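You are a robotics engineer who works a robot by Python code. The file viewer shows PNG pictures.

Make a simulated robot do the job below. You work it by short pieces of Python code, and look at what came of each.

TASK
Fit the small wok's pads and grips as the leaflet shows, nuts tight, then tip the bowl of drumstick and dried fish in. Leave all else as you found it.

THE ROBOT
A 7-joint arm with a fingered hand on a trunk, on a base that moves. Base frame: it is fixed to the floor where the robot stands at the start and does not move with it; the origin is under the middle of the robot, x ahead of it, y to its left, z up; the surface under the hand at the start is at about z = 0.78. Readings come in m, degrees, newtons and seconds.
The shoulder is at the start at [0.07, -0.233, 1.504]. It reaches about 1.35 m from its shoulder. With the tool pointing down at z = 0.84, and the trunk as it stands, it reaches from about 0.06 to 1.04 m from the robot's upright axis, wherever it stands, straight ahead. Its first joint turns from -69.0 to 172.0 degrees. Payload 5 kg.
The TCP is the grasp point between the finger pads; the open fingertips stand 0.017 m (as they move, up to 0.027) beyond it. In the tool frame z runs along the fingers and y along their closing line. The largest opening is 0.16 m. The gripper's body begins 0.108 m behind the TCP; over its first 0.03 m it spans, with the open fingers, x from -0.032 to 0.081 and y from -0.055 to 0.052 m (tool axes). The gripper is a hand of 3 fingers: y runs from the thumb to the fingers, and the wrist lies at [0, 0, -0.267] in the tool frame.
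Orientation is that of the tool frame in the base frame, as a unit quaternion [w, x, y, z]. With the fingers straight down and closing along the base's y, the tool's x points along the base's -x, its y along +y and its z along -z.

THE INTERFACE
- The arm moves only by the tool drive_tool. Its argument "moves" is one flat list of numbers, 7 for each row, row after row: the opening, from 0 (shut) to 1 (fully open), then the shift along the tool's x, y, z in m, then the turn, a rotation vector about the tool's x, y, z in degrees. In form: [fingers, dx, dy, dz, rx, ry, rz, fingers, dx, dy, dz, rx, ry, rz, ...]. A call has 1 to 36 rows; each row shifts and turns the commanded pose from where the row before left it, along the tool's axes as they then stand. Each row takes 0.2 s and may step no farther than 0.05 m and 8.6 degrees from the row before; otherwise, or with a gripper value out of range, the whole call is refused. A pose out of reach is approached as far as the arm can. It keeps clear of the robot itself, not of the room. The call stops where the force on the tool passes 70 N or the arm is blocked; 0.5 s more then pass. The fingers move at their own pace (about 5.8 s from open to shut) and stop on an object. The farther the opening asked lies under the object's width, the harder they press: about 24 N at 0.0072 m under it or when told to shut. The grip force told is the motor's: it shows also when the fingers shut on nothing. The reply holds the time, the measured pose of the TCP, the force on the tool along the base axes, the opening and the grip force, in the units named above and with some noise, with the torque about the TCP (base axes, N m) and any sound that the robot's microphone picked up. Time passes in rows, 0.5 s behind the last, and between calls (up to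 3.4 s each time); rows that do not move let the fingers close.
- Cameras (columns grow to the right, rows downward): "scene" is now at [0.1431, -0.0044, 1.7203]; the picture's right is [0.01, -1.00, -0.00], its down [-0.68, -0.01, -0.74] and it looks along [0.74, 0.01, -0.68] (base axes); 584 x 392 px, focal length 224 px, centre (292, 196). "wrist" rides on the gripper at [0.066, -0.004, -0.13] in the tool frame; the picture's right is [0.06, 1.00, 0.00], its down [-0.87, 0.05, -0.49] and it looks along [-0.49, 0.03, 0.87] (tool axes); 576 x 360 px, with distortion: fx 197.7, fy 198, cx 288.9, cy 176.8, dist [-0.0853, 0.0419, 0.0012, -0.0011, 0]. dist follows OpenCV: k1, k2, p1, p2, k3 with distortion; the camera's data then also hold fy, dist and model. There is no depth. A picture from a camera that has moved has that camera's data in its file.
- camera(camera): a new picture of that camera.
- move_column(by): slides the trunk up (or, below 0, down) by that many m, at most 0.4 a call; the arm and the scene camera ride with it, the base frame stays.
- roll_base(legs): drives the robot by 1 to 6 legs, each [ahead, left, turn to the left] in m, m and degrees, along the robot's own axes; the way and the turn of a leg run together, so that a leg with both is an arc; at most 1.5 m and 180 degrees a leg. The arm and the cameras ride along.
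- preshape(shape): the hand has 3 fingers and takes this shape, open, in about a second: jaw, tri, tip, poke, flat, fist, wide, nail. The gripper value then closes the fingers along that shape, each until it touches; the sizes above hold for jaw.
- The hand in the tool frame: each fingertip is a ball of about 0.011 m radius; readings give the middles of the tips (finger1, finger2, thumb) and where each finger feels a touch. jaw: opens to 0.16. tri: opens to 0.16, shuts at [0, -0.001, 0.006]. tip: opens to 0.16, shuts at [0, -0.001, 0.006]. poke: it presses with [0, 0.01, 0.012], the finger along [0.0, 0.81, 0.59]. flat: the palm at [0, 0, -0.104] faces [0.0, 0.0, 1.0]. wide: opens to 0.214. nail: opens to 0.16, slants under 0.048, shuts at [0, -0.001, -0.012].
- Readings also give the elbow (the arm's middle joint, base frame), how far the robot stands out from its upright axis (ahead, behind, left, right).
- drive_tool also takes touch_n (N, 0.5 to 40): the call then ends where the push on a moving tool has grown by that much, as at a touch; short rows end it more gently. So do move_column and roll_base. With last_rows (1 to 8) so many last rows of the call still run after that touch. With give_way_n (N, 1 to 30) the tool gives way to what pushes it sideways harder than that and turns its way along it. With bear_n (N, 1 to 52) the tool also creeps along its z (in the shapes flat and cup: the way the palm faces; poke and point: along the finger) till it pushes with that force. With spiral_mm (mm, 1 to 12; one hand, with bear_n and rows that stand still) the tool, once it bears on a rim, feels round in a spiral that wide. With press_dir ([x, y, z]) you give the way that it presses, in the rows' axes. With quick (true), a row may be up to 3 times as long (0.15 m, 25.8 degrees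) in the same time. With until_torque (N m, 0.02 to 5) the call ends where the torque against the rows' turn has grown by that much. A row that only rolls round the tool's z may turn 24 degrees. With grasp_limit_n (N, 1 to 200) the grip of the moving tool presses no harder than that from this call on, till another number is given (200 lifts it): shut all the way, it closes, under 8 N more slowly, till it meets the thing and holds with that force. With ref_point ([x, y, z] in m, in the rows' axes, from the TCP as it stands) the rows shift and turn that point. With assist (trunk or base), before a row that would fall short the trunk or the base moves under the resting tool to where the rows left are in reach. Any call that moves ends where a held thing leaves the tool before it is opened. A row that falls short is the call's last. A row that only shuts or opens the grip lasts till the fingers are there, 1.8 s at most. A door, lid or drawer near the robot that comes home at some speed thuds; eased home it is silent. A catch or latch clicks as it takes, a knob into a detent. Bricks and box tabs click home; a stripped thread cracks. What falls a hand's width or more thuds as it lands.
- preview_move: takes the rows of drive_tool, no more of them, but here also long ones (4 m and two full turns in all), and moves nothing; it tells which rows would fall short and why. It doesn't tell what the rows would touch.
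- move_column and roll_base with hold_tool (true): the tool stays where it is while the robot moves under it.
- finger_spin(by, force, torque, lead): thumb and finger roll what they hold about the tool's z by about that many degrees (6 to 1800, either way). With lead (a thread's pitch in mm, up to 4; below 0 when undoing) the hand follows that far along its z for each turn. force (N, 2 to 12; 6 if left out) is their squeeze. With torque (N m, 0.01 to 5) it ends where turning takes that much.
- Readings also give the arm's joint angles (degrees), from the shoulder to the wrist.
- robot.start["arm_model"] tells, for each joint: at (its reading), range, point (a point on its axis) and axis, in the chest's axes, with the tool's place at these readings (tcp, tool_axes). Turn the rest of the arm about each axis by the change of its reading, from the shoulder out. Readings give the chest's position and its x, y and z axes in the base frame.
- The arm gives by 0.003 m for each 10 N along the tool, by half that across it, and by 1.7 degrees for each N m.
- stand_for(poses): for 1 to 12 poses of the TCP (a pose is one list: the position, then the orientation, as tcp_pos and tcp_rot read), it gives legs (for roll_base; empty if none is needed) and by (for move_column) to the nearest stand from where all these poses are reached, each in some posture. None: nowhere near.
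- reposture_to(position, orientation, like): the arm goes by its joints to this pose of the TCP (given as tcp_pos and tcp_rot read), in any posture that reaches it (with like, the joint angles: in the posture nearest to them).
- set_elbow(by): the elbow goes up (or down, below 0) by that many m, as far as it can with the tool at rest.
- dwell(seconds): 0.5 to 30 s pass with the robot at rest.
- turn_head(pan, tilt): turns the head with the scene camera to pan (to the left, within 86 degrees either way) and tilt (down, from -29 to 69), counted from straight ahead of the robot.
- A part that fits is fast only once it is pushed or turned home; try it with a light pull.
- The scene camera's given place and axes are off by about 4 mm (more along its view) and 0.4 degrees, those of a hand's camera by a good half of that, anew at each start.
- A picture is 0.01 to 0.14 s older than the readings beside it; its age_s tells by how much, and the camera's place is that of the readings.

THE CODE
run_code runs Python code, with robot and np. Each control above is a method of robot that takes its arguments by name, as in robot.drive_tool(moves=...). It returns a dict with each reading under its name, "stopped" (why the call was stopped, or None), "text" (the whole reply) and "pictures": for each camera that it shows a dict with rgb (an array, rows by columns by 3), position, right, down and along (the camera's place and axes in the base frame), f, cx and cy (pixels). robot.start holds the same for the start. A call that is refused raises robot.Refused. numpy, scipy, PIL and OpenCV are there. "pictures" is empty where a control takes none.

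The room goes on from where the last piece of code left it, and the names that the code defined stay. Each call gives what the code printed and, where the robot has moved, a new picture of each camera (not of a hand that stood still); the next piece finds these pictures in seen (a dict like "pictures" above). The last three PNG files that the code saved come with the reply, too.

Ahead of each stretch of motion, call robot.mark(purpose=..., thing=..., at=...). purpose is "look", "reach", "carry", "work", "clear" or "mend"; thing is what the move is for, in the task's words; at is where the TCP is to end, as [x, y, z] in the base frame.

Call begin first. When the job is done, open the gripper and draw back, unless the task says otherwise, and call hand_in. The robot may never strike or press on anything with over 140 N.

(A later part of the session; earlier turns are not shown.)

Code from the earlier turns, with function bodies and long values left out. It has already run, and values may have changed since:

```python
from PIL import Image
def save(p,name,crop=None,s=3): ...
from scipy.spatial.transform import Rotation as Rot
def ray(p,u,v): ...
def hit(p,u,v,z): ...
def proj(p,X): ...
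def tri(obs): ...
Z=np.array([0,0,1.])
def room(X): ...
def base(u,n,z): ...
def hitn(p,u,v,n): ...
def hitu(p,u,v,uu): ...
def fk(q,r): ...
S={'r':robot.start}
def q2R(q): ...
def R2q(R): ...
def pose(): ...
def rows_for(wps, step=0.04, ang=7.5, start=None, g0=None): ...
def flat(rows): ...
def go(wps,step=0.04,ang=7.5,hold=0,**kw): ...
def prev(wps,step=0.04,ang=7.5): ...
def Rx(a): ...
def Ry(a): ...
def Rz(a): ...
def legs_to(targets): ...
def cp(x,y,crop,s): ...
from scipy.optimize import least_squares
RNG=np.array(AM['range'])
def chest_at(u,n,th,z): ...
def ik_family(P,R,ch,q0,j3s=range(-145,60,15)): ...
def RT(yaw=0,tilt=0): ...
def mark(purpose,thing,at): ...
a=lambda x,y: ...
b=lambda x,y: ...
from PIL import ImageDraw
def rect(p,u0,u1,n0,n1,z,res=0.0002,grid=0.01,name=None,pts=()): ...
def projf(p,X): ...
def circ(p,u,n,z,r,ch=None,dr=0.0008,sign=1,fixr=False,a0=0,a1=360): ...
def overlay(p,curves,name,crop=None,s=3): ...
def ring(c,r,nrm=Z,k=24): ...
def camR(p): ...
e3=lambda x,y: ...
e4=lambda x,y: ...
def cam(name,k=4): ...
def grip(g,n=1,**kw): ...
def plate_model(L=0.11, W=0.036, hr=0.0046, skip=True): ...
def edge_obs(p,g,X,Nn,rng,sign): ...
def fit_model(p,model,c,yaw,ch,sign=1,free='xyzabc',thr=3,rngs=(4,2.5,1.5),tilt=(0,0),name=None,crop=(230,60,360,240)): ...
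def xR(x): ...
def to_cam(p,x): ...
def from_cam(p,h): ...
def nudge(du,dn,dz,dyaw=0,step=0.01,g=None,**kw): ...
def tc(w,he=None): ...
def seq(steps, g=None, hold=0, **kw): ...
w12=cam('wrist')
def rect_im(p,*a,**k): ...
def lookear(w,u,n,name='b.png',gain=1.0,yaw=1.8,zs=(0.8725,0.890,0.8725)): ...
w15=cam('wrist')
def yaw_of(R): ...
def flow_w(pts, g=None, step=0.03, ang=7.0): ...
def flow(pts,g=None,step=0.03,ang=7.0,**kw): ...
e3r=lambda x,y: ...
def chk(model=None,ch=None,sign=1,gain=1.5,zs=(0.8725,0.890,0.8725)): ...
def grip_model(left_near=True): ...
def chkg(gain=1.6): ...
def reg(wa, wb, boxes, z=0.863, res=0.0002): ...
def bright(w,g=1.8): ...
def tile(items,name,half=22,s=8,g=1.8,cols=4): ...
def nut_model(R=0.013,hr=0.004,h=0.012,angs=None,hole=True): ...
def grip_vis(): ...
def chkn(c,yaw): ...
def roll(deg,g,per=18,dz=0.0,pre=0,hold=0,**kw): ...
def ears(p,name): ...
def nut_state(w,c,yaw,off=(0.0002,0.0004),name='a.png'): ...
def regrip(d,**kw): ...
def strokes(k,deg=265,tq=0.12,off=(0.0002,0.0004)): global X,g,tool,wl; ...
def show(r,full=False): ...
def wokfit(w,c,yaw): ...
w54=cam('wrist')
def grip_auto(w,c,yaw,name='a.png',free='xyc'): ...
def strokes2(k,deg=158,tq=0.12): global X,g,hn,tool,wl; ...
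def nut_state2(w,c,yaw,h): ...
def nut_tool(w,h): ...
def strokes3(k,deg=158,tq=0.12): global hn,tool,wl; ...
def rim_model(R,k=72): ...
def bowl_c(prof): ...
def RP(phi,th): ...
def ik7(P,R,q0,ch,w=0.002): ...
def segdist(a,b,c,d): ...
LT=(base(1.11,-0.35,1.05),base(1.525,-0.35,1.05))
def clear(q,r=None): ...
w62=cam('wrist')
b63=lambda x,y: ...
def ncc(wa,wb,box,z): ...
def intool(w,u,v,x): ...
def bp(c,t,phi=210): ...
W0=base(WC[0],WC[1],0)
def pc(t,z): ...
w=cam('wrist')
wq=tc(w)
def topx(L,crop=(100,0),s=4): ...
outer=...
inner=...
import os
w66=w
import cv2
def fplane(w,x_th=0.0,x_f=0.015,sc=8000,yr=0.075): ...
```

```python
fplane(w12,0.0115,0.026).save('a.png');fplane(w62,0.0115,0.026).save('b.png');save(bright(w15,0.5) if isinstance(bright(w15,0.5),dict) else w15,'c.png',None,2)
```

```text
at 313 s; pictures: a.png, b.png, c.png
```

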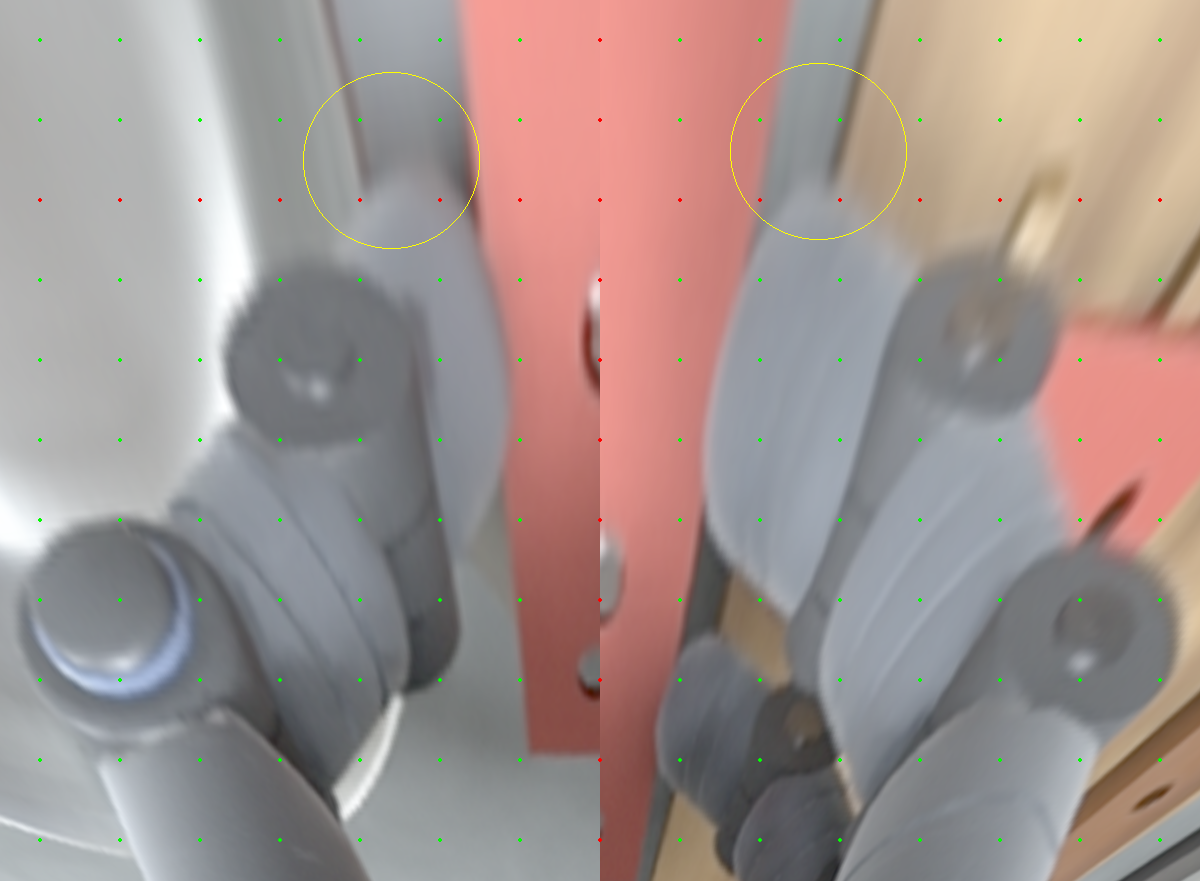

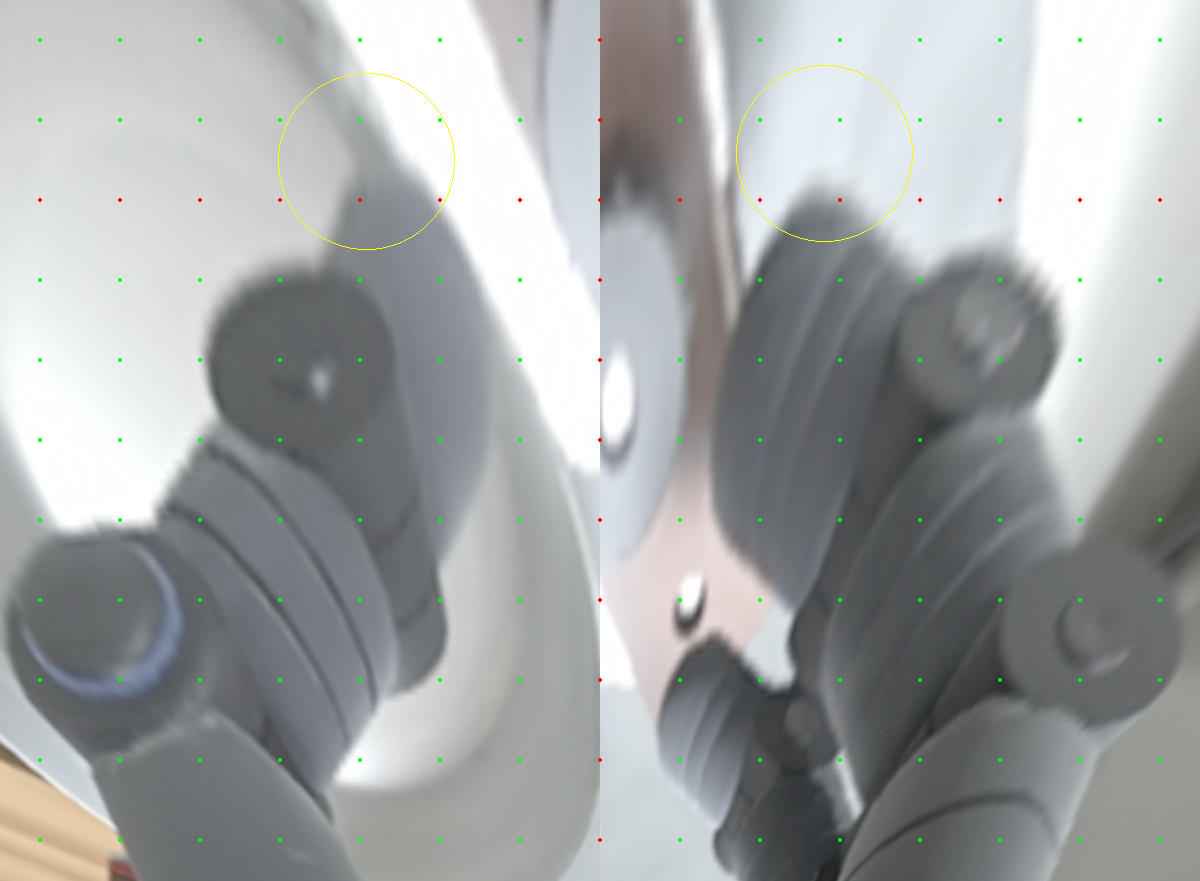

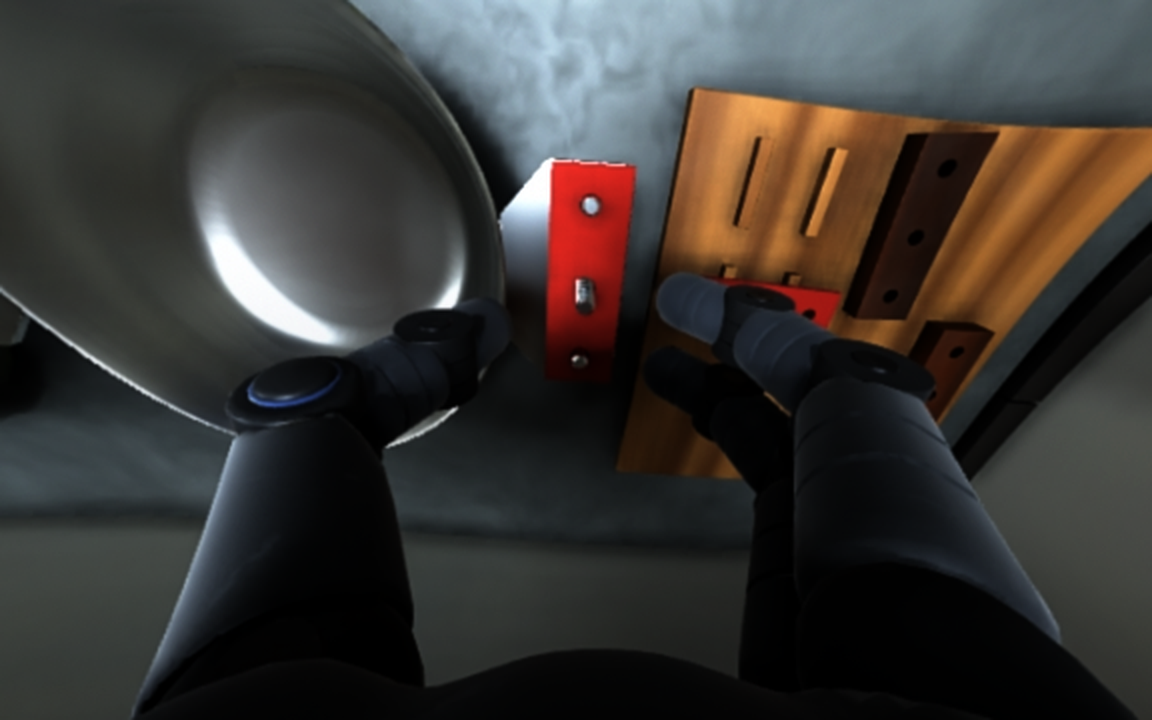

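```python
BN=base(1.3957,-0.5152,0.826)
def az(a): return base(np.cos(np.radians(a)),np.sin(np.radians(a)),0)
def RL(phi,th,lam):
    er=az(phi+90);ax=np.cross(Z,er)
    return Rot.from_rotvec(ax*np.radians(lam)).as_matrix()@RP(phi,th)
qn=np.array(S['r']['joint angles'] if 'joint angles' in S['r'] else S['r']['joint_angles'])
print(RNG.T)
for phi,pre in ((210,30),(195,30),(225,30)):
    d=az(phi);er=az(phi+90)
    R=RL(phi,-pre,17);M=BN+0.0745*er-0.017*Z;Pg=M-R[:,2]*0.0055
    print('phi',phi,'toolY',room(R[:,1]).round(2),'toolZ',room(R[:,2]).round(2))
    c_t=R.T@(BN-Pg)
    pth=[(BN,0),(BN+Z*0.09,0),(base(1.45,-0.525,0.975),0),(base(1.52,-0.52,0.992),6),(base(1.60,-0.505,0.997),18),(base(1.68,-0.475,0.995),35),(W0-0.035*d+Z*0.958,70)]+[(W0-(0.02+0.084*np.cos(np.radians(t)))*d+Z*0.95,t) for t in (90,105,115,125,135)]
    q=qn
    for c,t in pth:
        Rr=RL(phi,t-pre,17 if t<40 else 10);P=c-Rr@c_t
        q,e=ik7(P,Rr,q,S['r']);pts=fk(q,S['r'])[2]
        print(t,room(P).round(3),q.round(0),'%.4f'%e,clear(q),'elb',room(pts[3]).round(2),'wr',room(pts[5]).round(2))
```

```text
[[ -66.  -23. -147.    2.  -84. -115. -172.]
 [ 170.  147.  147.  144.   84.  115.  172.]]
phi 210 toolY [ 0.48 -0.83 -0.29] toolZ [-0.56 -0.03 -0.83]
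0 [ 1.436 -0.58   0.814] [  72.   24. -107.   55.  -80.  -29.   94.] 0.0003 [0.292, 0.195, 0.23, 0.23] elb [ 1.43 -0.27  1.33] wr [ 1.59 -0.57  1.03]
0 [ 1.436 -0.58   0.904] [  83.   25. -117.   66.  -82.  -20.  102.] 0.0001 [0.378, 0.272, 0.241, 0.224] elb [ 1.41 -0.29  1.42] wr [ 1.59 -0.57  1.12]
0 [ 1.49  -0.589  0.963] [  90.   20. -126.   69.  -82.  -10.  108.] 0.0001 [0.441, 0.336, 0.291, 0.237] elb [ 1.45 -0.31  1.49] wr [ 1.64 -0.58  1.18]
6 [ 1.559 -0.585  0.98 ] [  92.   16. -126.   69.  -82.   -2.  109.] 0.0001 [0.46, 0.374, 0.335, 0.245] elb [ 1.49 -0.32  1.51] wr [ 1.69 -0.59  1.21]
18 [ 1.638 -0.571  0.985] [  92.   14. -122.   66.  -82.    9.  108.] 0.0001 [0.458, 0.398, 0.375, 0.256] elb [ 1.51 -0.32  1.51] wr [ 1.72 -0.61  1.23]
35 [ 1.715 -0.542  0.982] [  89.   15. -115.   63.  -82.   21.  107.] 0.0000 [0.435, 0.391, 0.39, 0.279] elb [ 1.51 -0.32  1.48] wr [ 1.73 -0.62  1.24]
70 [ 1.807 -0.487  0.951] [  78.   23. -101.   64.  -71.   38.  105.] 0.0001 [0.344, 0.286, 0.312, 0.291] elb [ 1.43 -0.29  1.39] wr [ 1.68 -0.6   1.15]
90 [ 1.792 -0.495  0.939] [  75.   20. -110.   50.  -67.   65.   95.] 0.0004 [0.316, 0.24, 0.292, 0.275] elb [ 1.46 -0.29  1.36] wr [ 1.6  -0.63  1.07]
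105 [ 1.773 -0.505  0.937] [  73.   17. -122.   40.  -53.   91.  100.] 0.0004 [0.288, 0.197, 0.289, 0.276] elb [ 1.49 -0.29  1.33] wr [ 1.56 -0.64  1.  ]
115 [ 1.761 -0.512  0.935] [  69.   15. -124.   30.  -44.  105.  106.] 0.0002 [0.25, 0.154, 0.276, 0.28] elb [ 1.51 -0.28  1.29] wr [ 1.53 -0.65  0.96]
125 [ 1.75  -0.518  0.933] [  62.   14. -116.   22.  -28.  113.  122.] 0.0006 [0.21, 0.099, 0.26, 0.285] elb [ 1.52 -0.25  1.24] wr [ 1.52 -0.65  0.91]
135 [ 1.741 -0.523  0.932] [ 54.  16. -95.  22.  -1. 113. 155.] 0.0681 [0.19, 0.028, 0.239, 0.284] elb [ 1.5  -0.22  1.19] wr [ 1.51 -0.63  0.87]
phi 195 toolY [ 0.25 -0.92 -0.29] toolZ [-0.55  0.12 -0.83]
0 [ 1.418 -0.588  0.814] [  72.   18. -110.   39.  -82.  -19.   99.] 0.0007 [0.282, 0.207, 0.272, 0.269] elb [ 1.48 -0.29  1.32] wr [ 1.56 -0.62  1.03]
0 [ 1.418 -0.588  0.904] [  84.   20. -125.   54.  -82.   -6.  109.] 0.0001 [0.38, 0.289, 0.281, 0.256] elb [ 1.46 -0.3   1.43] wr [ 1.56 -0.62  1.12]
0 [ 1.472 -0.598  0.963] [  91.   15. -133.   58.  -82.    3.  114.] 0.0001 [0.439, 0.349, 0.323, 0.257] elb [ 1.5  -0.32  1.49] wr [ 1.62 -0.63  1.18]
6 [ 1.541 -0.593  0.98 ] [  92.   13. -132.   59.  -82.   10.  116.] 0.0000 [0.457, 0.382, 0.356, 0.253] elb [ 1.52 -0.33  1.51] wr [ 1.66 -0.63  1.21]
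18 [ 1.619 -0.579  0.985] [  92.   13. -126.   60.  -82.   17.  117.] 0.0000 [0.458, 0.399, 0.381, 0.256] elb [ 1.52 -0.33  1.51] wr [ 1.69 -0.64  1.23]
35 [ 1.696 -0.549  0.982] [  90.   17. -117.   63.  -78.   25.  120.] 0.0000 [0.442, 0.387, 0.376, 0.271] elb [ 1.48 -0.32  1.49] wr [ 1.69 -0.63  1.24]
70 [ 1.791 -0.501  0.951] [  77.   31. -100.   73.  -59.   33.  124.] 0.0001 [0.348, 0.268, 0.274, 0.262] elb [ 1.36 -0.26  1.39] wr [ 1.63 -0.58  1.15]
90 [ 1.775 -0.504  0.939] [ 69.  33. -96.  64. -53.  51. 117.] 0.0001 [0.304, 0.199, 0.239, 0.233] elb [ 1.35 -0.23  1.33] wr [ 1.56 -0.59  1.07]
105 [ 1.753 -0.51   0.937] [ 65.  32. -95.  55. -49.  68. 114.] 0.0001 [0.276, 0.149, 0.227, 0.231] elb [ 1.35 -0.22  1.29] wr [ 1.51 -0.59  1.  ]
115 [ 1.74  -0.513  0.935] [ 62.  30. -96.  49. -46.  79. 113.] 0.0001 [0.256, 0.114, 0.218, 0.238] elb [ 1.37 -0.22  1.27] wr [ 1.48 -0.59  0.96]
125 [ 1.728 -0.516  0.933] [ 59.  27. -95.  41. -42.  91. 115.] 0.0001 [0.233, 0.077, 0.215, 0.247] elb [ 1.39 -0.21  1.24] wr [ 1.47 -0.58  0.91]
135 [ 1.718 -0.518  0.932] [ 55.  24. -93.  33. -37. 102. 118.] 0.0001 [0.212, 0.039, 0.22, 0.257] elb [ 1.43 -0.2   1.2 ] wr [ 1.47 -0.57  0.86]
phi 225 toolY [ 0.68 -0.68 -0.29] toolZ [-0.53 -0.17 -0.83]
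0 [ 1.451 -0.567  0.814] [  73.   28. -110.   68.  -74.  -35.   87.] 0.0001 [0.313, 0.179, 0.184, 0.184] elb [ 1.38 -0.26  1.35] wr [ 1.59 -0.52  1.03]
0 [ 1.451 -0.567  0.904] [  79.   31. -109.   76.  -82.  -33.   92.] 0.0000 [0.363, 0.245, 0.198, 0.186] elb [ 1.36 -0.26  1.4 ] wr [ 1.59 -0.52  1.12]
0 [ 1.506 -0.577  0.963] [  89.   26. -119.   79.  -82.  -23.   99.] 0.0002 [0.431, 0.315, 0.256, 0.211] elb [ 1.41 -0.29  1.48] wr [ 1.65 -0.53  1.18]
6 [ 1.575 -0.573  0.98 ] [  91.   20. -121.   78.  -82.  -12.  101.] 0.0001 [0.454, 0.36, 0.31, 0.231] elb [ 1.45 -0.31  1.5 ] wr [ 1.7  -0.55  1.21]
18 [ 1.653 -0.559  0.985] [  92.   16. -119.   73.  -82.    1.  100.] 0.0001 [0.457, 0.393, 0.365, 0.254] elb [ 1.49 -0.32  1.51] wr [ 1.75 -0.57  1.23]
35 [ 1.731 -0.531  0.982] [  90.   13. -117.   66.  -82.   18.   97.] 0.0001 [0.442, 0.4, 0.398, 0.283] elb [ 1.52 -0.33  1.49] wr [ 1.77 -0.6   1.24]
70 [ 1.818 -0.469  0.951] [  80.   16. -108.   58.  -79.   42.   88.] 0.0001 [0.355, 0.31, 0.346, 0.311] elb [ 1.5  -0.31  1.4 ] wr [ 1.72 -0.62  1.15]
90 [ 1.806 -0.481  0.939] [  82.    8. -137.   44.  -59.   86.   89.] 0.0007 [0.353, 0.283, 0.339, 0.306] elb [ 1.56 -0.32  1.4 ] wr [ 1.66 -0.66  1.07]
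105 [ 1.79  -0.496  0.937] [  74.    5. -144.   29.  -41.  109.  101.] 0.0003 [0.286, 0.218, 0.325, 0.308] elb [ 1.59 -0.3   1.33] wr [ 1.62 -0.69  1.  ]
115 [ 1.78  -0.505  0.935] [  66.   11. -125.   24.   -2.  113.  144.] 0.0176 [0.225, 0.134, 0.279, 0.31] elb [ 1.55 -0.27  1.26] wr [ 1.59 -0.69  0.96]
125 [ 1.772 -0.514  0.933] [  62.   14. -114.   25.   -0.  113.  150.] 0.1737 [0.21, 0.098, 0.259, 0.299] elb [ 1.52 -0.26  1.24] wr [ 1.57 -0.67  0.93]
135 [ 1.764 -0.521  0.932] [  58.   16. -104.   25.   -0.  113.  155.] 0.3254 [0.198, 0.062, 0.245, 0.291] elb [ 1.5  -0.24  1.21] wr [ 1.55 -0.65  0.9 ]
at 313 s; pictures: none, as the robot has not moved
```

```python
from scipy.optimize import minimize
def clr(q):
    P,R,pts=fk(q,S['r']);return float(segdist(pts[3],pts[4],*LT))
def bestq(P,R,q0):
    def con(q):
        Pq,Rq,_=fk(q,S['r']);return np.r_[(Pq-P)*10,Rot.from_matrix(R.T@Rq).as_rotvec()*2]
    s=minimize(lambda x:-clr(np.degrees(x))*5,np.radians(q0),constraints={'type':'eq','fun':lambda x:con(np.degrees(x))},bounds=np.radians(RNG+[3,-3]),method='SLSQP',options={'maxiter':40,'eps':1e-4})
    q=np.degrees(s.x);return q,np.abs(con(q)).max()
pre=35
for phi in (190,200,210):
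  for lam in (0,15):
    for t,z in ((120,0.955),(133,0.965)):
        d=az(phi);er=az(phi+90)
        Rr=RL(phi,t-pre,lam);c=W0-(0.02+0.084*np.cos(np.radians(t)))*d+Z*z
        axis=Z*np.cos(np.radians(t))+d*np.sin(np.radians(t))
        P=c+0.0745*er-0.017*axis-Rr[:,2]*0.0055
        q,e=ik7(P,Rr,np.array([68,22,-110,40,-48,95,108.]),S['r'])
        q2,e2=bestq(P,Rr,q)
        print(phi,lam,t,room(P).round(3),q.round(0),'%.3f'%e,'%.3f'%clr(q),'| best',q2.round(0),'%.3f'%e2,'%.3f'%clr(q2),'wr',room(fk(q,S['r'])[2][5]).round(2))
```

```text
190 0 120 [ 1.746 -0.51   0.964] [ 57.  37. -84.  61. -40.  67. 114.] 0.000 0.099 | best [ 55.  36. -79.  59. -50.  66. 106.] 0.000 0.100 wr [ 1.48 -0.56  0.99]
190 0 133 [ 1.729 -0.513  0.976] [ 55.  32. -81.  50. -49.  82. 103.] 0.000 0.072 | best [ 62.  23. -99.  35. -81. 100.  66.] 0.000 0.111 wr [ 1.47 -0.56  0.94]
190 15 120 [ 1.746 -0.51   0.964] [ 57.  35. -82.  58. -48.  68. 122.] 0.001 0.106 | best [ 56.  34. -79.  56. -56.  67. 115.] 0.000 0.106 wr [ 1.49 -0.56  0.99]
190 15 133 [ 1.729 -0.512  0.976] [ 52.  33. -75.  51. -56.  79. 113.] 0.001 0.066 | best [ 56.  27. -80.  39. -81.  84.  87.] 0.000 0.088 wr [ 1.47 -0.55  0.94]
200 0 120 [ 1.759 -0.508  0.964] [ 65.  29. -99.  51. -47.  81. 103.] 0.000 0.144 | best [  68.   19. -110.   34.  -81.   95.   66.] 0.000 0.166 wr [ 1.51 -0.6   0.99]
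200 0 133 [ 1.743 -0.514  0.976] [  63.   25. -102.   40.  -45.   99.  102.] 0.000 0.115 | best [  66.   18. -116.   31.  -61.  112.   81.] 0.000 0.132 wr [ 1.49 -0.6   0.94]
200 15 120 [ 1.76  -0.508  0.964] [  66.   26. -101.   46.  -55.   84.  110.] 0.000 0.154 | best [  70.   15. -124.   31.  -81.  107.   77.] 0.000 0.170 wr [ 1.51 -0.61  0.99]
200 15 133 [ 1.743 -0.514  0.976] [  63.   24. -101.   39.  -54.   98.  109.] 0.000 0.117 | best [  66.   18. -116.   31.  -67.  112.   91.] 0.000 0.132 wr [ 1.49 -0.6   0.94]
210 0 120 [ 1.772 -0.505  0.964] [  71.   21. -116.   43.  -42.   95.  102.] 0.000 0.173 | best [  72.   11. -133.   30.  -65.  112.   74.] 0.000 0.184 wr [ 1.54 -0.64  0.99]
210 0 133 [ 1.757 -0.514  0.976] [  65.   17. -114.   31.  -33.  111.  109.] 0.000 0.128 | best [  66.   17. -115.   30.  -35.  112.  108.] 0.000 0.129 wr [ 1.53 -0.65  0.94]
210 15 120 [ 1.772 -0.505  0.964] [  71.   18. -119.   39.  -46.   99.  112.] 0.000 0.178 | best [  72.   11. -133.   30.  -61.  112.   92.] 0.000 0.184 wr [ 1.55 -0.64  0.99]
210 15 133 [ 1.757 -0.513  0.976] [  66.   18. -115.   32.  -40.  111.  117.] 0.000 0.133 | best [  66.   17. -116.   31.  -43.  112.  115.] 0.000 0.134 wr [ 1.52 -0.64  0.94]
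at 313 s; pictures: none, as the robot has not moved
```

```python
PRE=35;LAM=15
d=az(210);er=az(300)
RG2=RL(210,-PRE,LAM);M=BN+0.0748*er-0.018*Z;PG2=M-RG2[:,2]*0.0055
Pp=PG2-RG2[:,2]*0.05
P,R=pose()
Pm=0.45*P+0.55*Pp;Pm[2]=0.870
wps=[(Pm,RL(210,-PRE,7),0.024/0.214,0.0065),(Pp,RG2,0.024/0.214,0.005)]
print(room(Pm),room(Pp),room(PG2))
pr=prev(wps+[(PG2,RG2,None,0.01)])
if 'every row is in reach' in pr['text']:
    mark('mend','bowl of drumstick and dried fish',PG2)
    r=go(wps,hold=1)
    print(r['fingertips'],clear(np.array(r['joint_angles'] if 'joint_angles' in r else r['joint angles'])))
    w=cam('wrist');w67=w;wq=tc(w)
    overlay(wq,[ring(BN,0.0848,Z,60),ring(BN,0.0777,Z,60)],'w.png',None,2.4)
```

```text
[ 1.4355 -0.5533  0.87  ] [ 1.4666 -0.5743  0.8519] [ 1.4364 -0.5794  0.8124]
22 rows
every row is in reach
fingertips at the last pose, as now bent (base frame): [[1.608, -0.079, 0.78], [1.595, -0.1, 0.797], [1.486, 0.006, 0.829]]
t: 317.3 | force: [-0.9, 0.2, 0.6] | wrist_torque: [0.0, 0.01, 0.02] | width: 0.0239 | gripper_force: 0.1 | joint angles: [80.4, 21.8, -121.7, 67.3, -79.4, -24.3, 109.3] | room [ 1.4663 -0.5743  0.852 ] yaw -60.0 elbow [ 1.44 -0.3   1.4 ]
[[0.0153, 0.0235, 0.006], [-0.0157, 0.0222, 0.0054], [-0.0002, -0.0239, 0.0051]] [0.354, 0.232, 0.218, 0.21]
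at 317 s; pictures: scene, wrist, w.png
```

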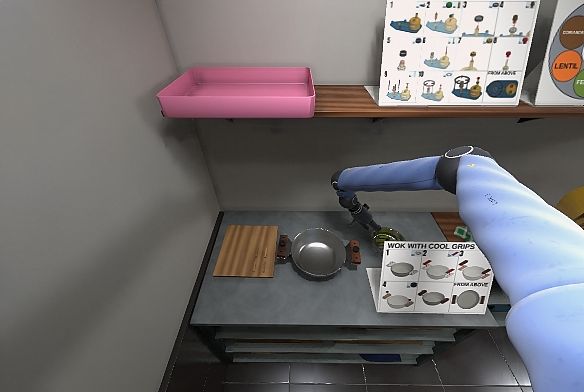

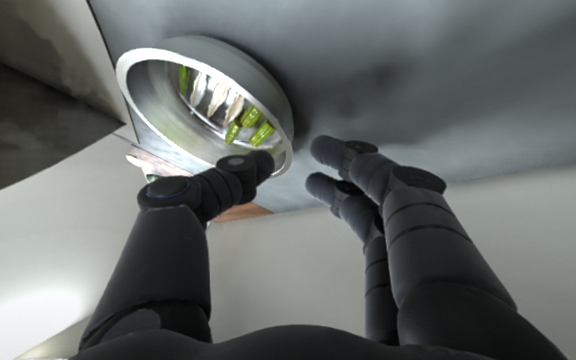

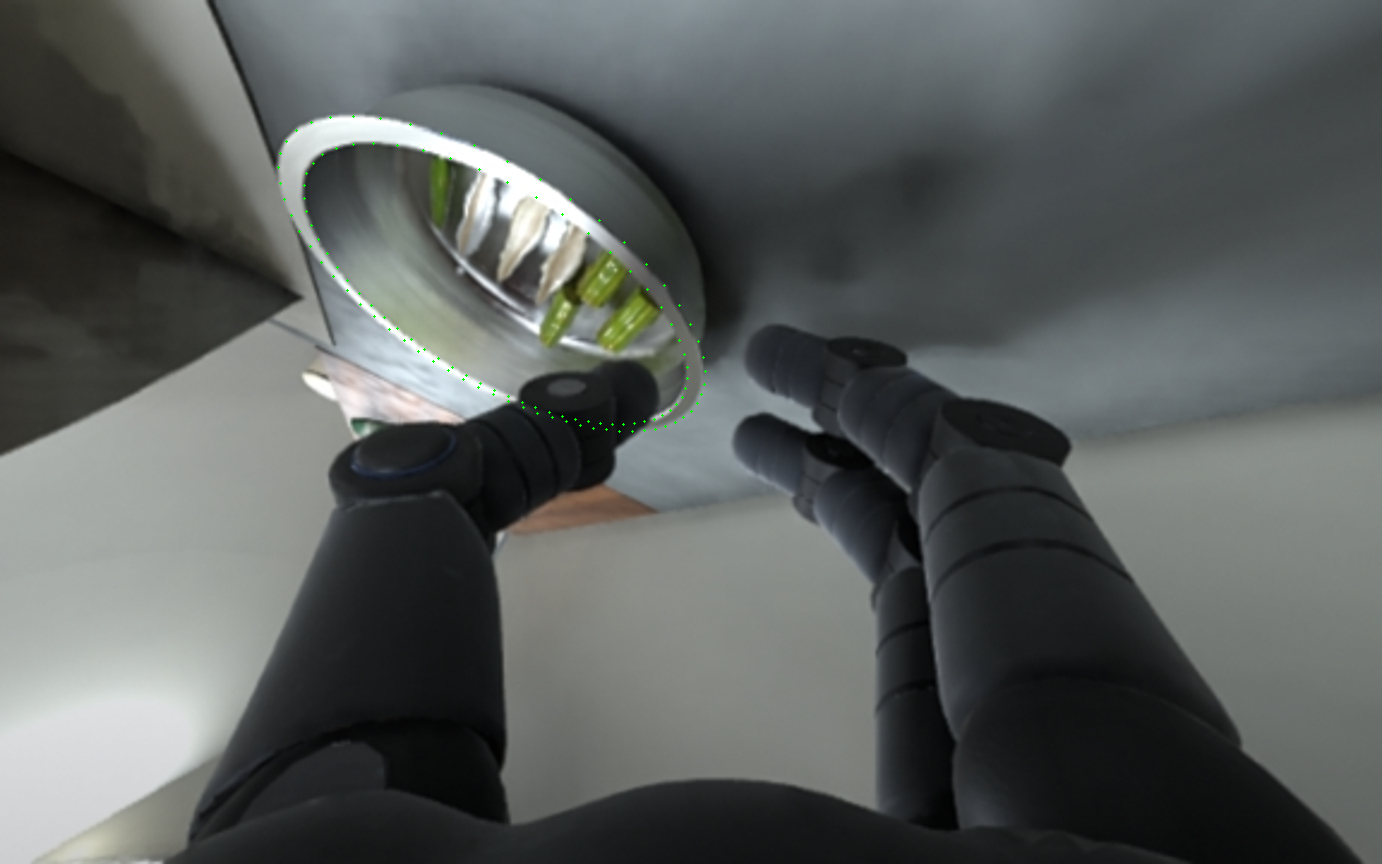

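```python
sil=[((x+0.5)/2.4-0.5,(y+0.5)/2.4-0.5) for x,y in [(375,106),(400,93),(440,85),(480,85),(540,104),(600,140),(650,189),(685,240),(702,285),(705,330)]]
for dep in (0.02,0.025,0.03,0.035,0.04,0.045):
    print(dep,[round(float(np.linalg.norm((hit(wq,u,v,0.826-dep)-BN)[:2])),4) for u,v in sil])
b=bright(w,0.7); save(b if isinstance(b,dict) else w,'a.png',(100,20,340,200),5)
```

```text
0.02 [0.0786, 0.0805, 0.0834, 0.0864, 0.0885, 0.089, 0.0873, 0.0849, 0.0819, 0.0788]
0.025 [0.0778, 0.0786, 0.0804, 0.0828, 0.0843, 0.0846, 0.0829, 0.0809, 0.0788, 0.0775]
0.03 [0.0775, 0.0771, 0.0777, 0.0794, 0.0803, 0.0802, 0.0786, 0.0771, 0.0761, 0.0768]
0.035 [0.0779, 0.0761, 0.0754, 0.0762, 0.0763, 0.0758, 0.0742, 0.0734, 0.0736, 0.0767]
0.04 [0.0789, 0.0757, 0.0734, 0.0732, 0.0723, 0.0714, 0.0699, 0.0699, 0.0716, 0.0772]
0.045 [0.0806, 0.0758, 0.0718, 0.0705, 0.0685, 0.067, 0.0656, 0.0666, 0.07, 0.0783]
at 317 s; pictures: a.png
```

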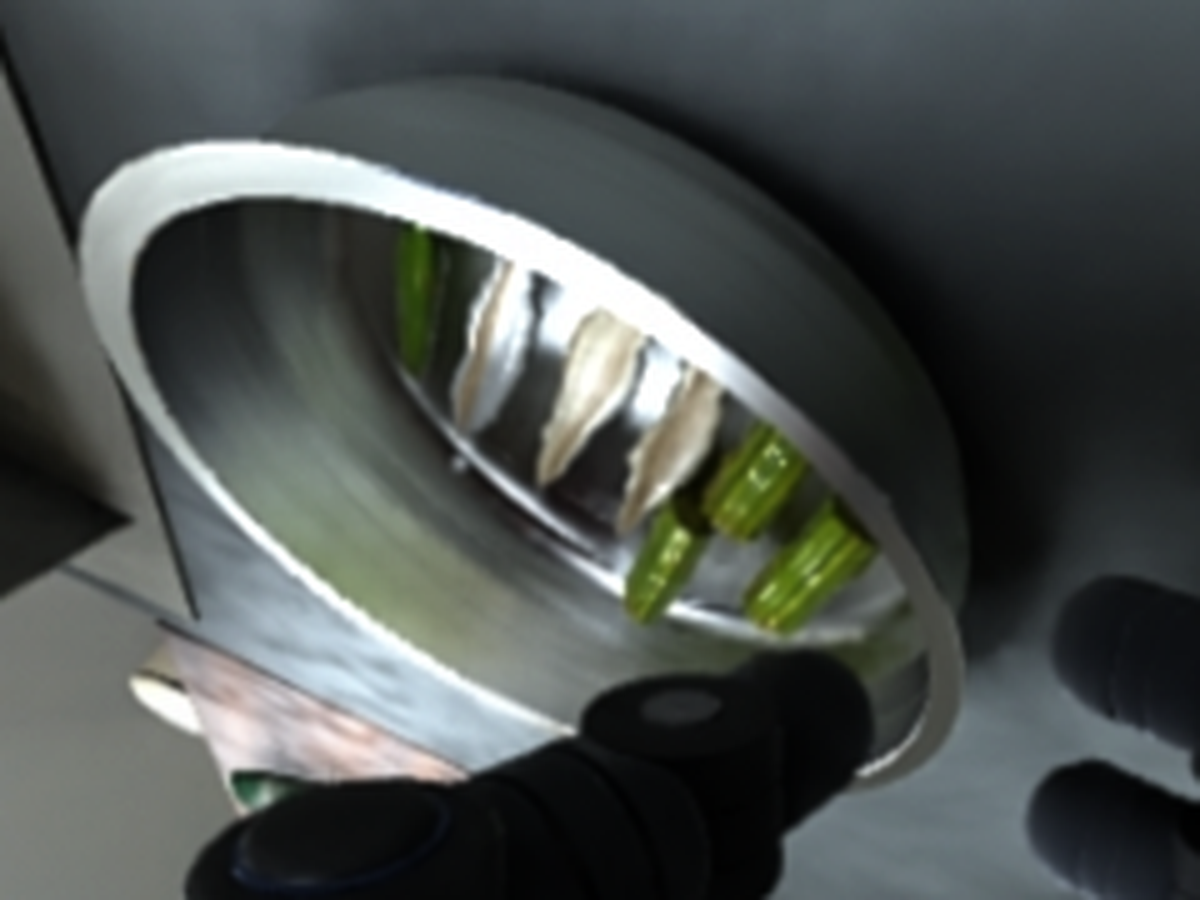

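```python
mark('reach','bowl of drumstick and dried fish',PG2)
r=go([(PG2-RG2[:,2]*0.008,RG2,None,0.005),(PG2,RG2,0.016/0.214,0.004)],touch_n=4)
if not r['stopped']:
    r=grip(0.0,2,grasp_limit_n=200)
    w=cam('wrist');w68=w;wq=tc(w)
    overlay(wq,[ring(BN,0.0848,Z,60),ring(BN,0.0777,Z,60)],'w.png',None,2.4)
```

```text
t: 320.0 | force: [0.2, -0.7, 0.4] | wrist_torque: [-0.01, -0.03, 0.0] | width: 0.0152 | gripper_force: 0.0 | joint angles: [77.6, 22.3, -122.2, 62.5, -74.8, -24.9, 104.8] | room [ 1.4351 -0.5796  0.8138] yaw -59.9 elbow [ 1.44 -0.29  1.37]
t: 321.5 | force: [0.6, 0.2, 0.9] | mean force: [-0.04, 0.06, 0.19] | wrist_torque: [-0.02, -0.05, -0.01] | width: 0.0004 | gripper_force: 23.4 | touch: [[0.0144, 0.003, 0.0068], [-0.0159, 0.0022, 0.0039], [-0.0004, 0.0, 0.003]] | joint angles: [77.6, 22.3, -122.2, 62.5, -74.8, -24.9, 104.8] | room [ 1.4352 -0.5798  0.8134] yaw -59.9 elbow [ 1.44 -0.29  1.37]
[[0.0144, 0.0119, 0.0056], [-0.0149, 0.0082, 0.0051], [-0.0002, -0.011, 0.0051]]
at 321 s; pictures: scene, wrist, w.png
```

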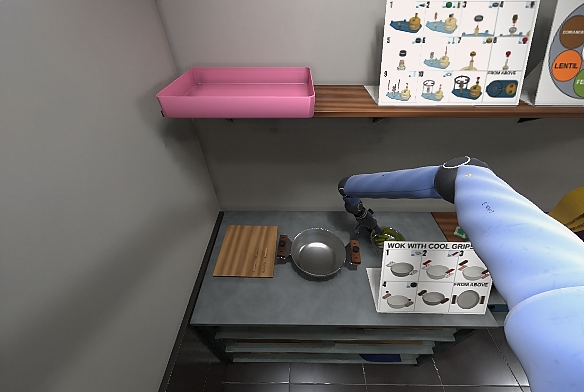

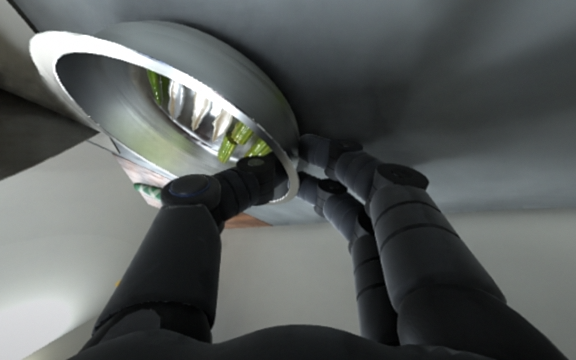

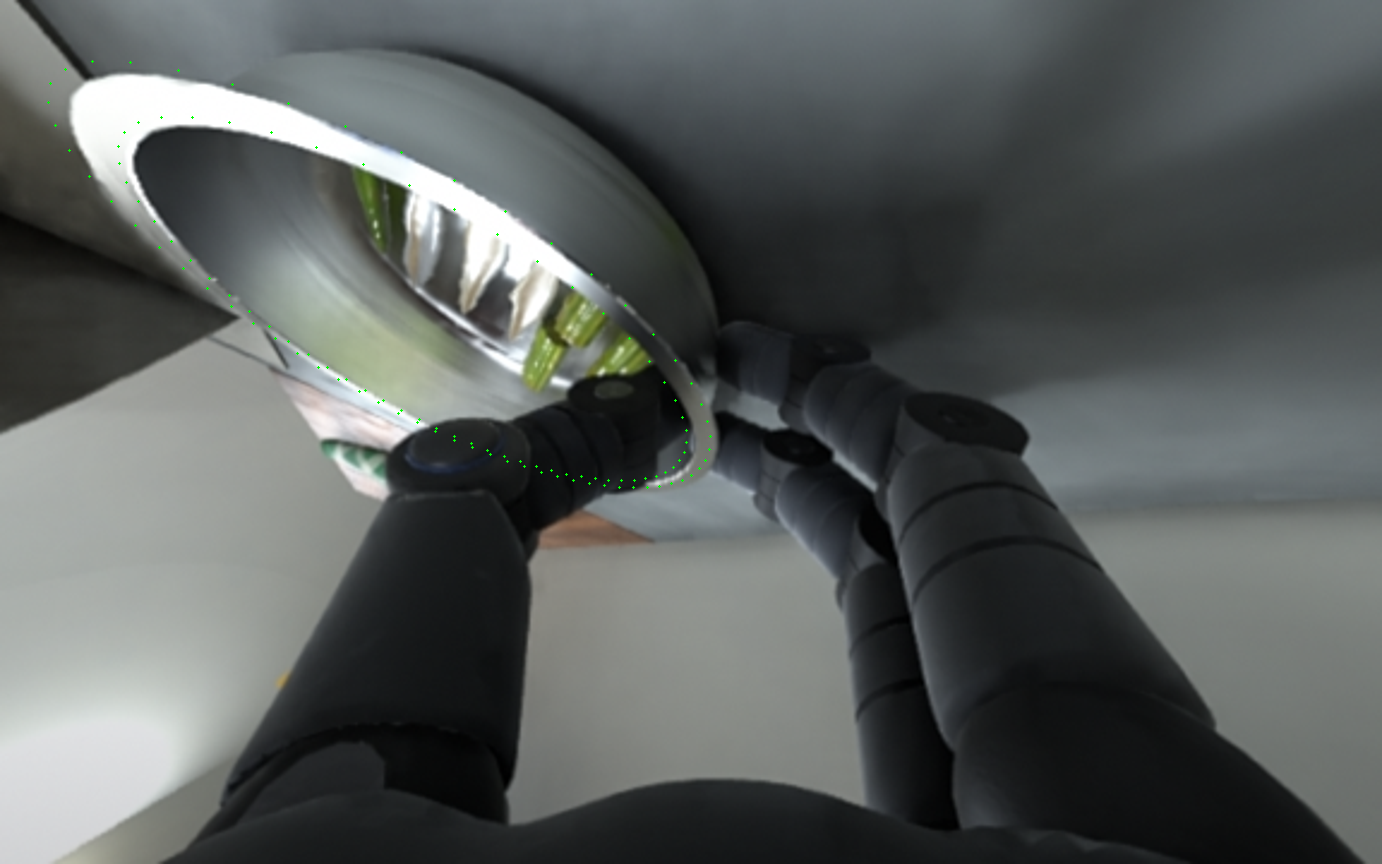

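```python
PB2,RB2=pose()
mark('carry','bowl of drumstick and dried fish',PB2+Z*0.05)
r=go([(PB2+Z*0.012,RG2,None,0.004),(PB2+Z*0.05,RG2,None,0.01)])
print(r['fingertips'])
w=cam('wrist');w69=w;wq=tc(w)
c2=RB2.T@(BN-PB2);a2=RB2.T@Z
P,R=pose()
overlay(wq,[ring(P+R@c2,0.0848,R@a2,60),ring(P+R@c2,0.0777,R@a2,60)],'w.png',None,2.4)
s=cam('scene');save(s,'s.png',(320,170,440,290),7)
```

```text
t: 323.4 | force: [0.5, -0.8, -2.0] | wrist_torque: [-0.05, -0.09, 0.0] | width: 0.0007 | gripper_force: 23.9 | touch: [[0.0141, 0.0033, 0.0065], [-0.0149, 0.0009, 0.0058], [-0.0014, -0.0019, 0.0028]] | joint angles: [81.4, 24.0, -121.7, 67.6, -78.5, -24.5, 106.8] | room [ 1.4352 -0.5798  0.8633] yaw -59.9 elbow [ 1.42 -0.29  1.41]
[[0.0144, 0.0119, 0.0056], [-0.0144, 0.0084, 0.0046], [-0.0002, -0.011, 0.0051]]
at 323 s; pictures: scene, wrist, w.png, s.png
```

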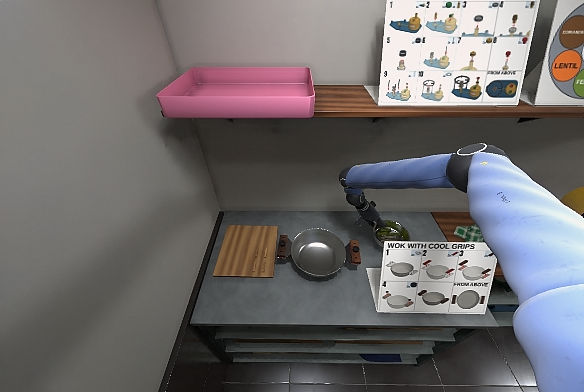

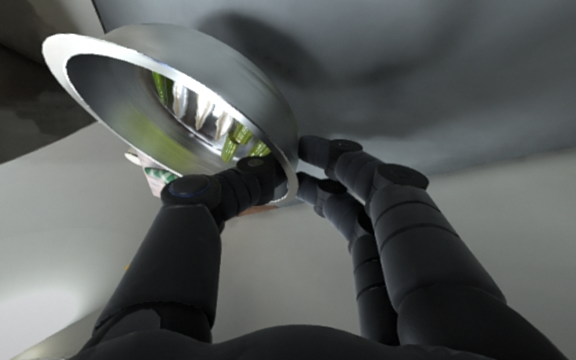

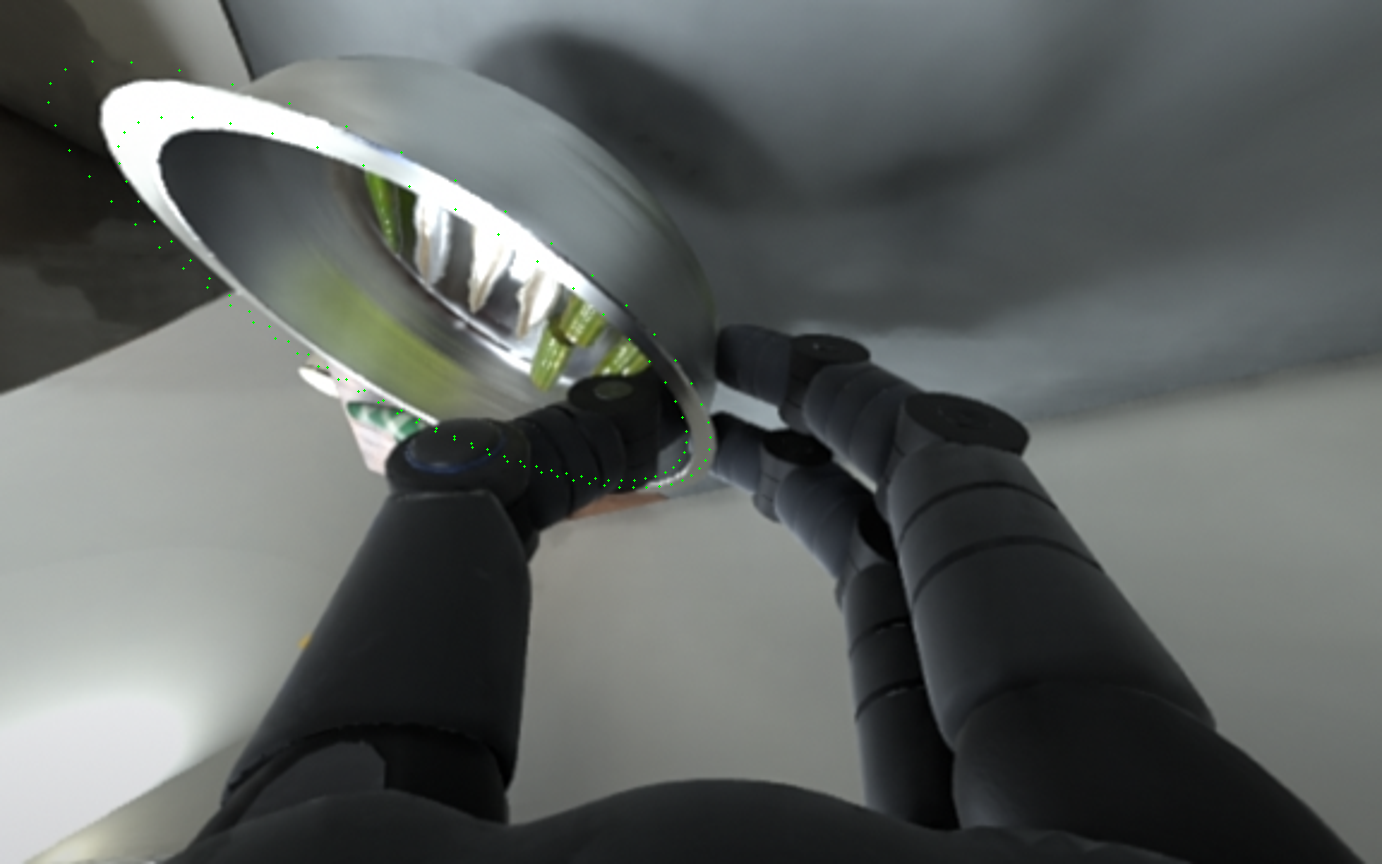

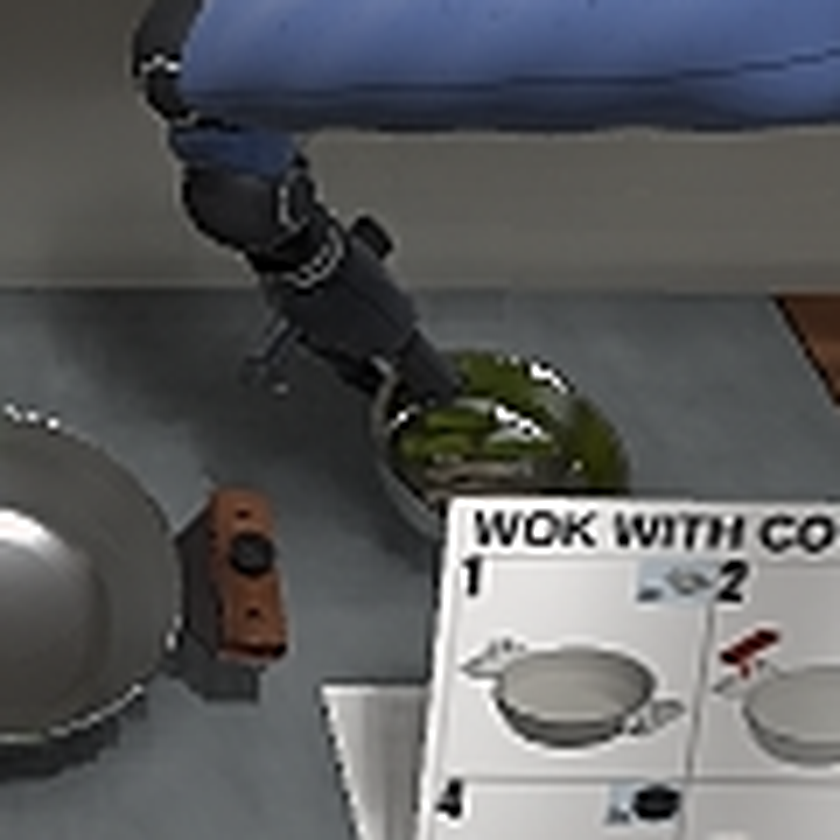

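```python
def fitbowl(w,outer,inner,s=2.4,c0=None,a0=None):
    q=tc(w);P,R=w['P'],w['R'];c0=c2 if c0 is None else c0;a0=a2 if a0 is None else a0
    O=(np.array(outer)+0.5)/s-0.5;I=(np.array(inner)+0.5)/s-0.5;piv=np.array([0,0,0.005])
    def mk(x):
        Q=Rot.from_rotvec(x[:3]).as_matrix();return piv+Q@(c0-piv)+x[3:],Q@a0
    def f(x):
        c,a=mk(x);res=[]
        for L,rr in ((O,0.0848),(I,0.0775)):
            uv=projf(q,ring(P+R@c,rr,R@a,1500));res+=list(np.linalg.norm(L[:,None]-uv[None],axis=2).min(1))
        return np.r_[res,x[3:]*500,x[:3]*0.5]
    sol=least_squares(f,np.r_[-0.05,0,0,0,0,0],diff_step=None,x_scale=[1,1,1,.1,.1,.1],method='lm');c,a=mk(sol.x)
    print('rot',np.degrees(sol.x[:3]).round(1),'shift',(sol.x[3:]*1000).round(1),'rms',np.sqrt(np.mean(sol.fun**2)).round(2),'centre',room(P+R@c),'axis',room(R@a))
    return c,a
o69=[(101,115),(112,90),(160,79),(240,92),(330,122),(420,165),(500,212),(590,280),(660,348),(700,400),(716,445),(700,478),(112,158),(150,210),(220,280),(310,352),(400,405)]
i69=[(160,160),(172,135),(220,129),(300,145),(400,180),(500,232),(590,297),(660,370),(690,430),(180,215),(230,275),(330,357)]
c3,a3=fitbowl(w69,o69,i69)
overlay(tc(w69),[ring(w69['P']+w69['R']@c3,rr,w69['R']@a3,60) for rr in (0.0848,0.0775)],'w.png',None,2.4)
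def bowlinfo(P,R,c=None,a=None):
    c=c3 if c is None else c;a=a3 if a is None else a
    C=P+R@c;A=R@a;dn=-Z+A*A[2];dn/=np.linalg.norm(dn)
    lip=C+0.082*dn;low=min(lip[2],(C-0.04*A+0.075*dn)[2],(C-0.046*A+0.062*dn)[2])
    return C,A,lip,low,np.degrees(np.arccos(A[2]))
def bp(c,t,phi=210,lam=15):
    R=RL(phi,t-PRE,lam);return np.array(c)-R@c3,R
def lp(t,z,back=0.02,phi=205,lam=12):
    R=RL(phi,t-PRE,lam);C,A,lip,low,_=bowlinfo(np.zeros(3),R);h=A*[1,1,0];h/=np.linalg.norm(h)
    return W0+Z*z-back*h-lip,R
carry=[bp(base(1.402,-0.52,0.925),0),bp(base(1.445,-0.522,0.972),1),bp(base(1.52,-0.518,0.992),6),bp(base(1.60,-0.502,0.997),17,209),bp(base(1.68,-0.472,0.995),33,208,14),bp(base(1.74,-0.441,0.983),50,206,13),bp(base(1.772,-0.424,0.968),64,205,12)]
pour=[lp(t,z) for t,z in ((80,0.88),(92,0.875),(104,0.877),(115,0.882),(125,0.892),(133,0.905))]
def jq(): r=S['r'];return np.array(r['joint_angles'] if 'joint_angles' in r else r['joint angles'])
def check(L):
    q=jq()
    for P,R in L:
        q,e=ik7(P,R,q,S['r']);pts=fk(q,S['r'])[2];C,A,lip,low,t=bowlinfo(P,R)
        print('%.0f'%t,room(P).round(3),'C',room(C).round(3),'lip',room(lip-W0).round(3),'low %.3f'%low,q.round(0),'%.4f'%e,clear(q)[1],'wr',room(pts[5]).round(2))
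check(carry+pour)
pr=prev([(P,R,None) for P,R in carry+pour],step=0.045,ang=8)
s=cam('scene');overlay(s,[ring(W0+Z*0.861,0.124,Z,40)],'s.png',(260,200,380,300),8)
```

```text
rot [-2.4 -0.9 -0.7] shift [-0.5  1.9 -0.8] rms 0.85 centre [ 1.3942 -0.5181  0.8746] axis [-0.005   0.0225  0.9997]
1 [ 1.443 -0.582  0.914] C [ 1.402 -0.52   0.925] lip [-0.362 -0.006  0.923] low 0.877 [  84.   25. -121.   70.  -81.  -23.  108.] 0.0000 0.271 wr [ 1.6  -0.55  1.12]
1 [ 1.486 -0.584  0.961] C [ 1.445 -0.522  0.972] lip [-0.365 -0.037  0.97 ] low 0.924 [  90.   21. -126.   73.  -82.  -16.  112.] 0.0001 0.324 wr [ 1.64 -0.56  1.17]
6 [ 1.56  -0.58   0.981] C [ 1.52  -0.518  0.992] lip [-0.305 -0.105  0.984] low 0.940 [  93.   17. -127.   73.  -82.   -7.  115.] 0.0001 0.369 wr [ 1.7  -0.57  1.21]
16 [ 1.638 -0.566  0.987] C [ 1.6   -0.502  0.997] lip [-0.219 -0.097  0.974] low 0.936 [  93.   15. -122.   71.  -82.    3.  115.] 0.0000 0.398 wr [ 1.74 -0.58  1.23]
31 [ 1.714 -0.538  0.986] C [ 1.68  -0.472  0.995] lip [-0.132 -0.061  0.952] low 0.922 [  91.   17. -115.   71.  -80.   13.  115.] 0.0000 0.398 wr [ 1.75 -0.59  1.24]
48 [ 1.769 -0.509  0.975] C [ 1.74  -0.441  0.983] lip [-0.059 -0.022  0.922] low 0.901 [  86.   20. -108.   71.  -76.   22.  116.] 0.0000 0.363 wr [ 1.73 -0.59  1.23]
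62 [ 1.798 -0.494  0.96 ] C [ 1.772 -0.424  0.968] lip [-0.012  0.001  0.896] low 0.883 [  81.   24. -103.   70.  -71.   29.  115.] 0.0000 0.317 wr [ 1.7  -0.59  1.19]
77 [ 1.809 -0.497  0.95 ] C [ 1.784 -0.427  0.96 ] lip [0.02  0.004 0.88 ] low 0.878 [  76.   24. -101.   62.  -68.   43.  109.] 0.0001 0.272 wr [ 1.65 -0.61  1.13]
88 [ 1.792 -0.501  0.946] C [ 1.768 -0.431  0.957] lip [0.02  0.003 0.875] low 0.875 [  74.   24. -102.   55.  -67.   56.  103.] 0.0002 0.241 wr [ 1.6  -0.62  1.09]
99 [ 1.775 -0.504  0.945] C [ 1.753 -0.433  0.958] lip [0.02  0.002 0.877] low 0.877 [  73.   23. -109.   47.  -63.   74.  100.] 0.0003 0.212 wr [ 1.56 -0.63  1.04]
109 [ 1.761 -0.504  0.944] C [ 1.739 -0.434  0.959] lip [0.02  0.001 0.882] low 0.882 [  70.   21. -114.   42.  -56.   89.  102.] 0.0002 0.177 wr [ 1.53 -0.62  0.99]
118 [ 1.749 -0.503  0.948] C [ 1.727 -0.434  0.964] lip [ 0.02  -0.     0.892] low 0.892 [  67.   21. -114.   37.  -51.  100.  104.] 0.0001 0.14 wr [ 1.51 -0.62  0.95]
125 [ 1.741 -0.501  0.954] C [ 1.719 -0.432  0.972] lip [ 0.02  -0.002  0.905] low 0.905 [  64.   20. -112.   34.  -48.  107.  106.] 0.0001 0.112 wr [ 1.5  -0.61  0.92]
27 rows
every row is in reach
fingertips at the last pose, as now bent (base frame): [[1.82, 0.132, 0.967], [1.815, 0.142, 0.938], [1.803, 0.15, 0.956]]
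at 323 s; pictures: scene, wrist, w.png, s.png
```

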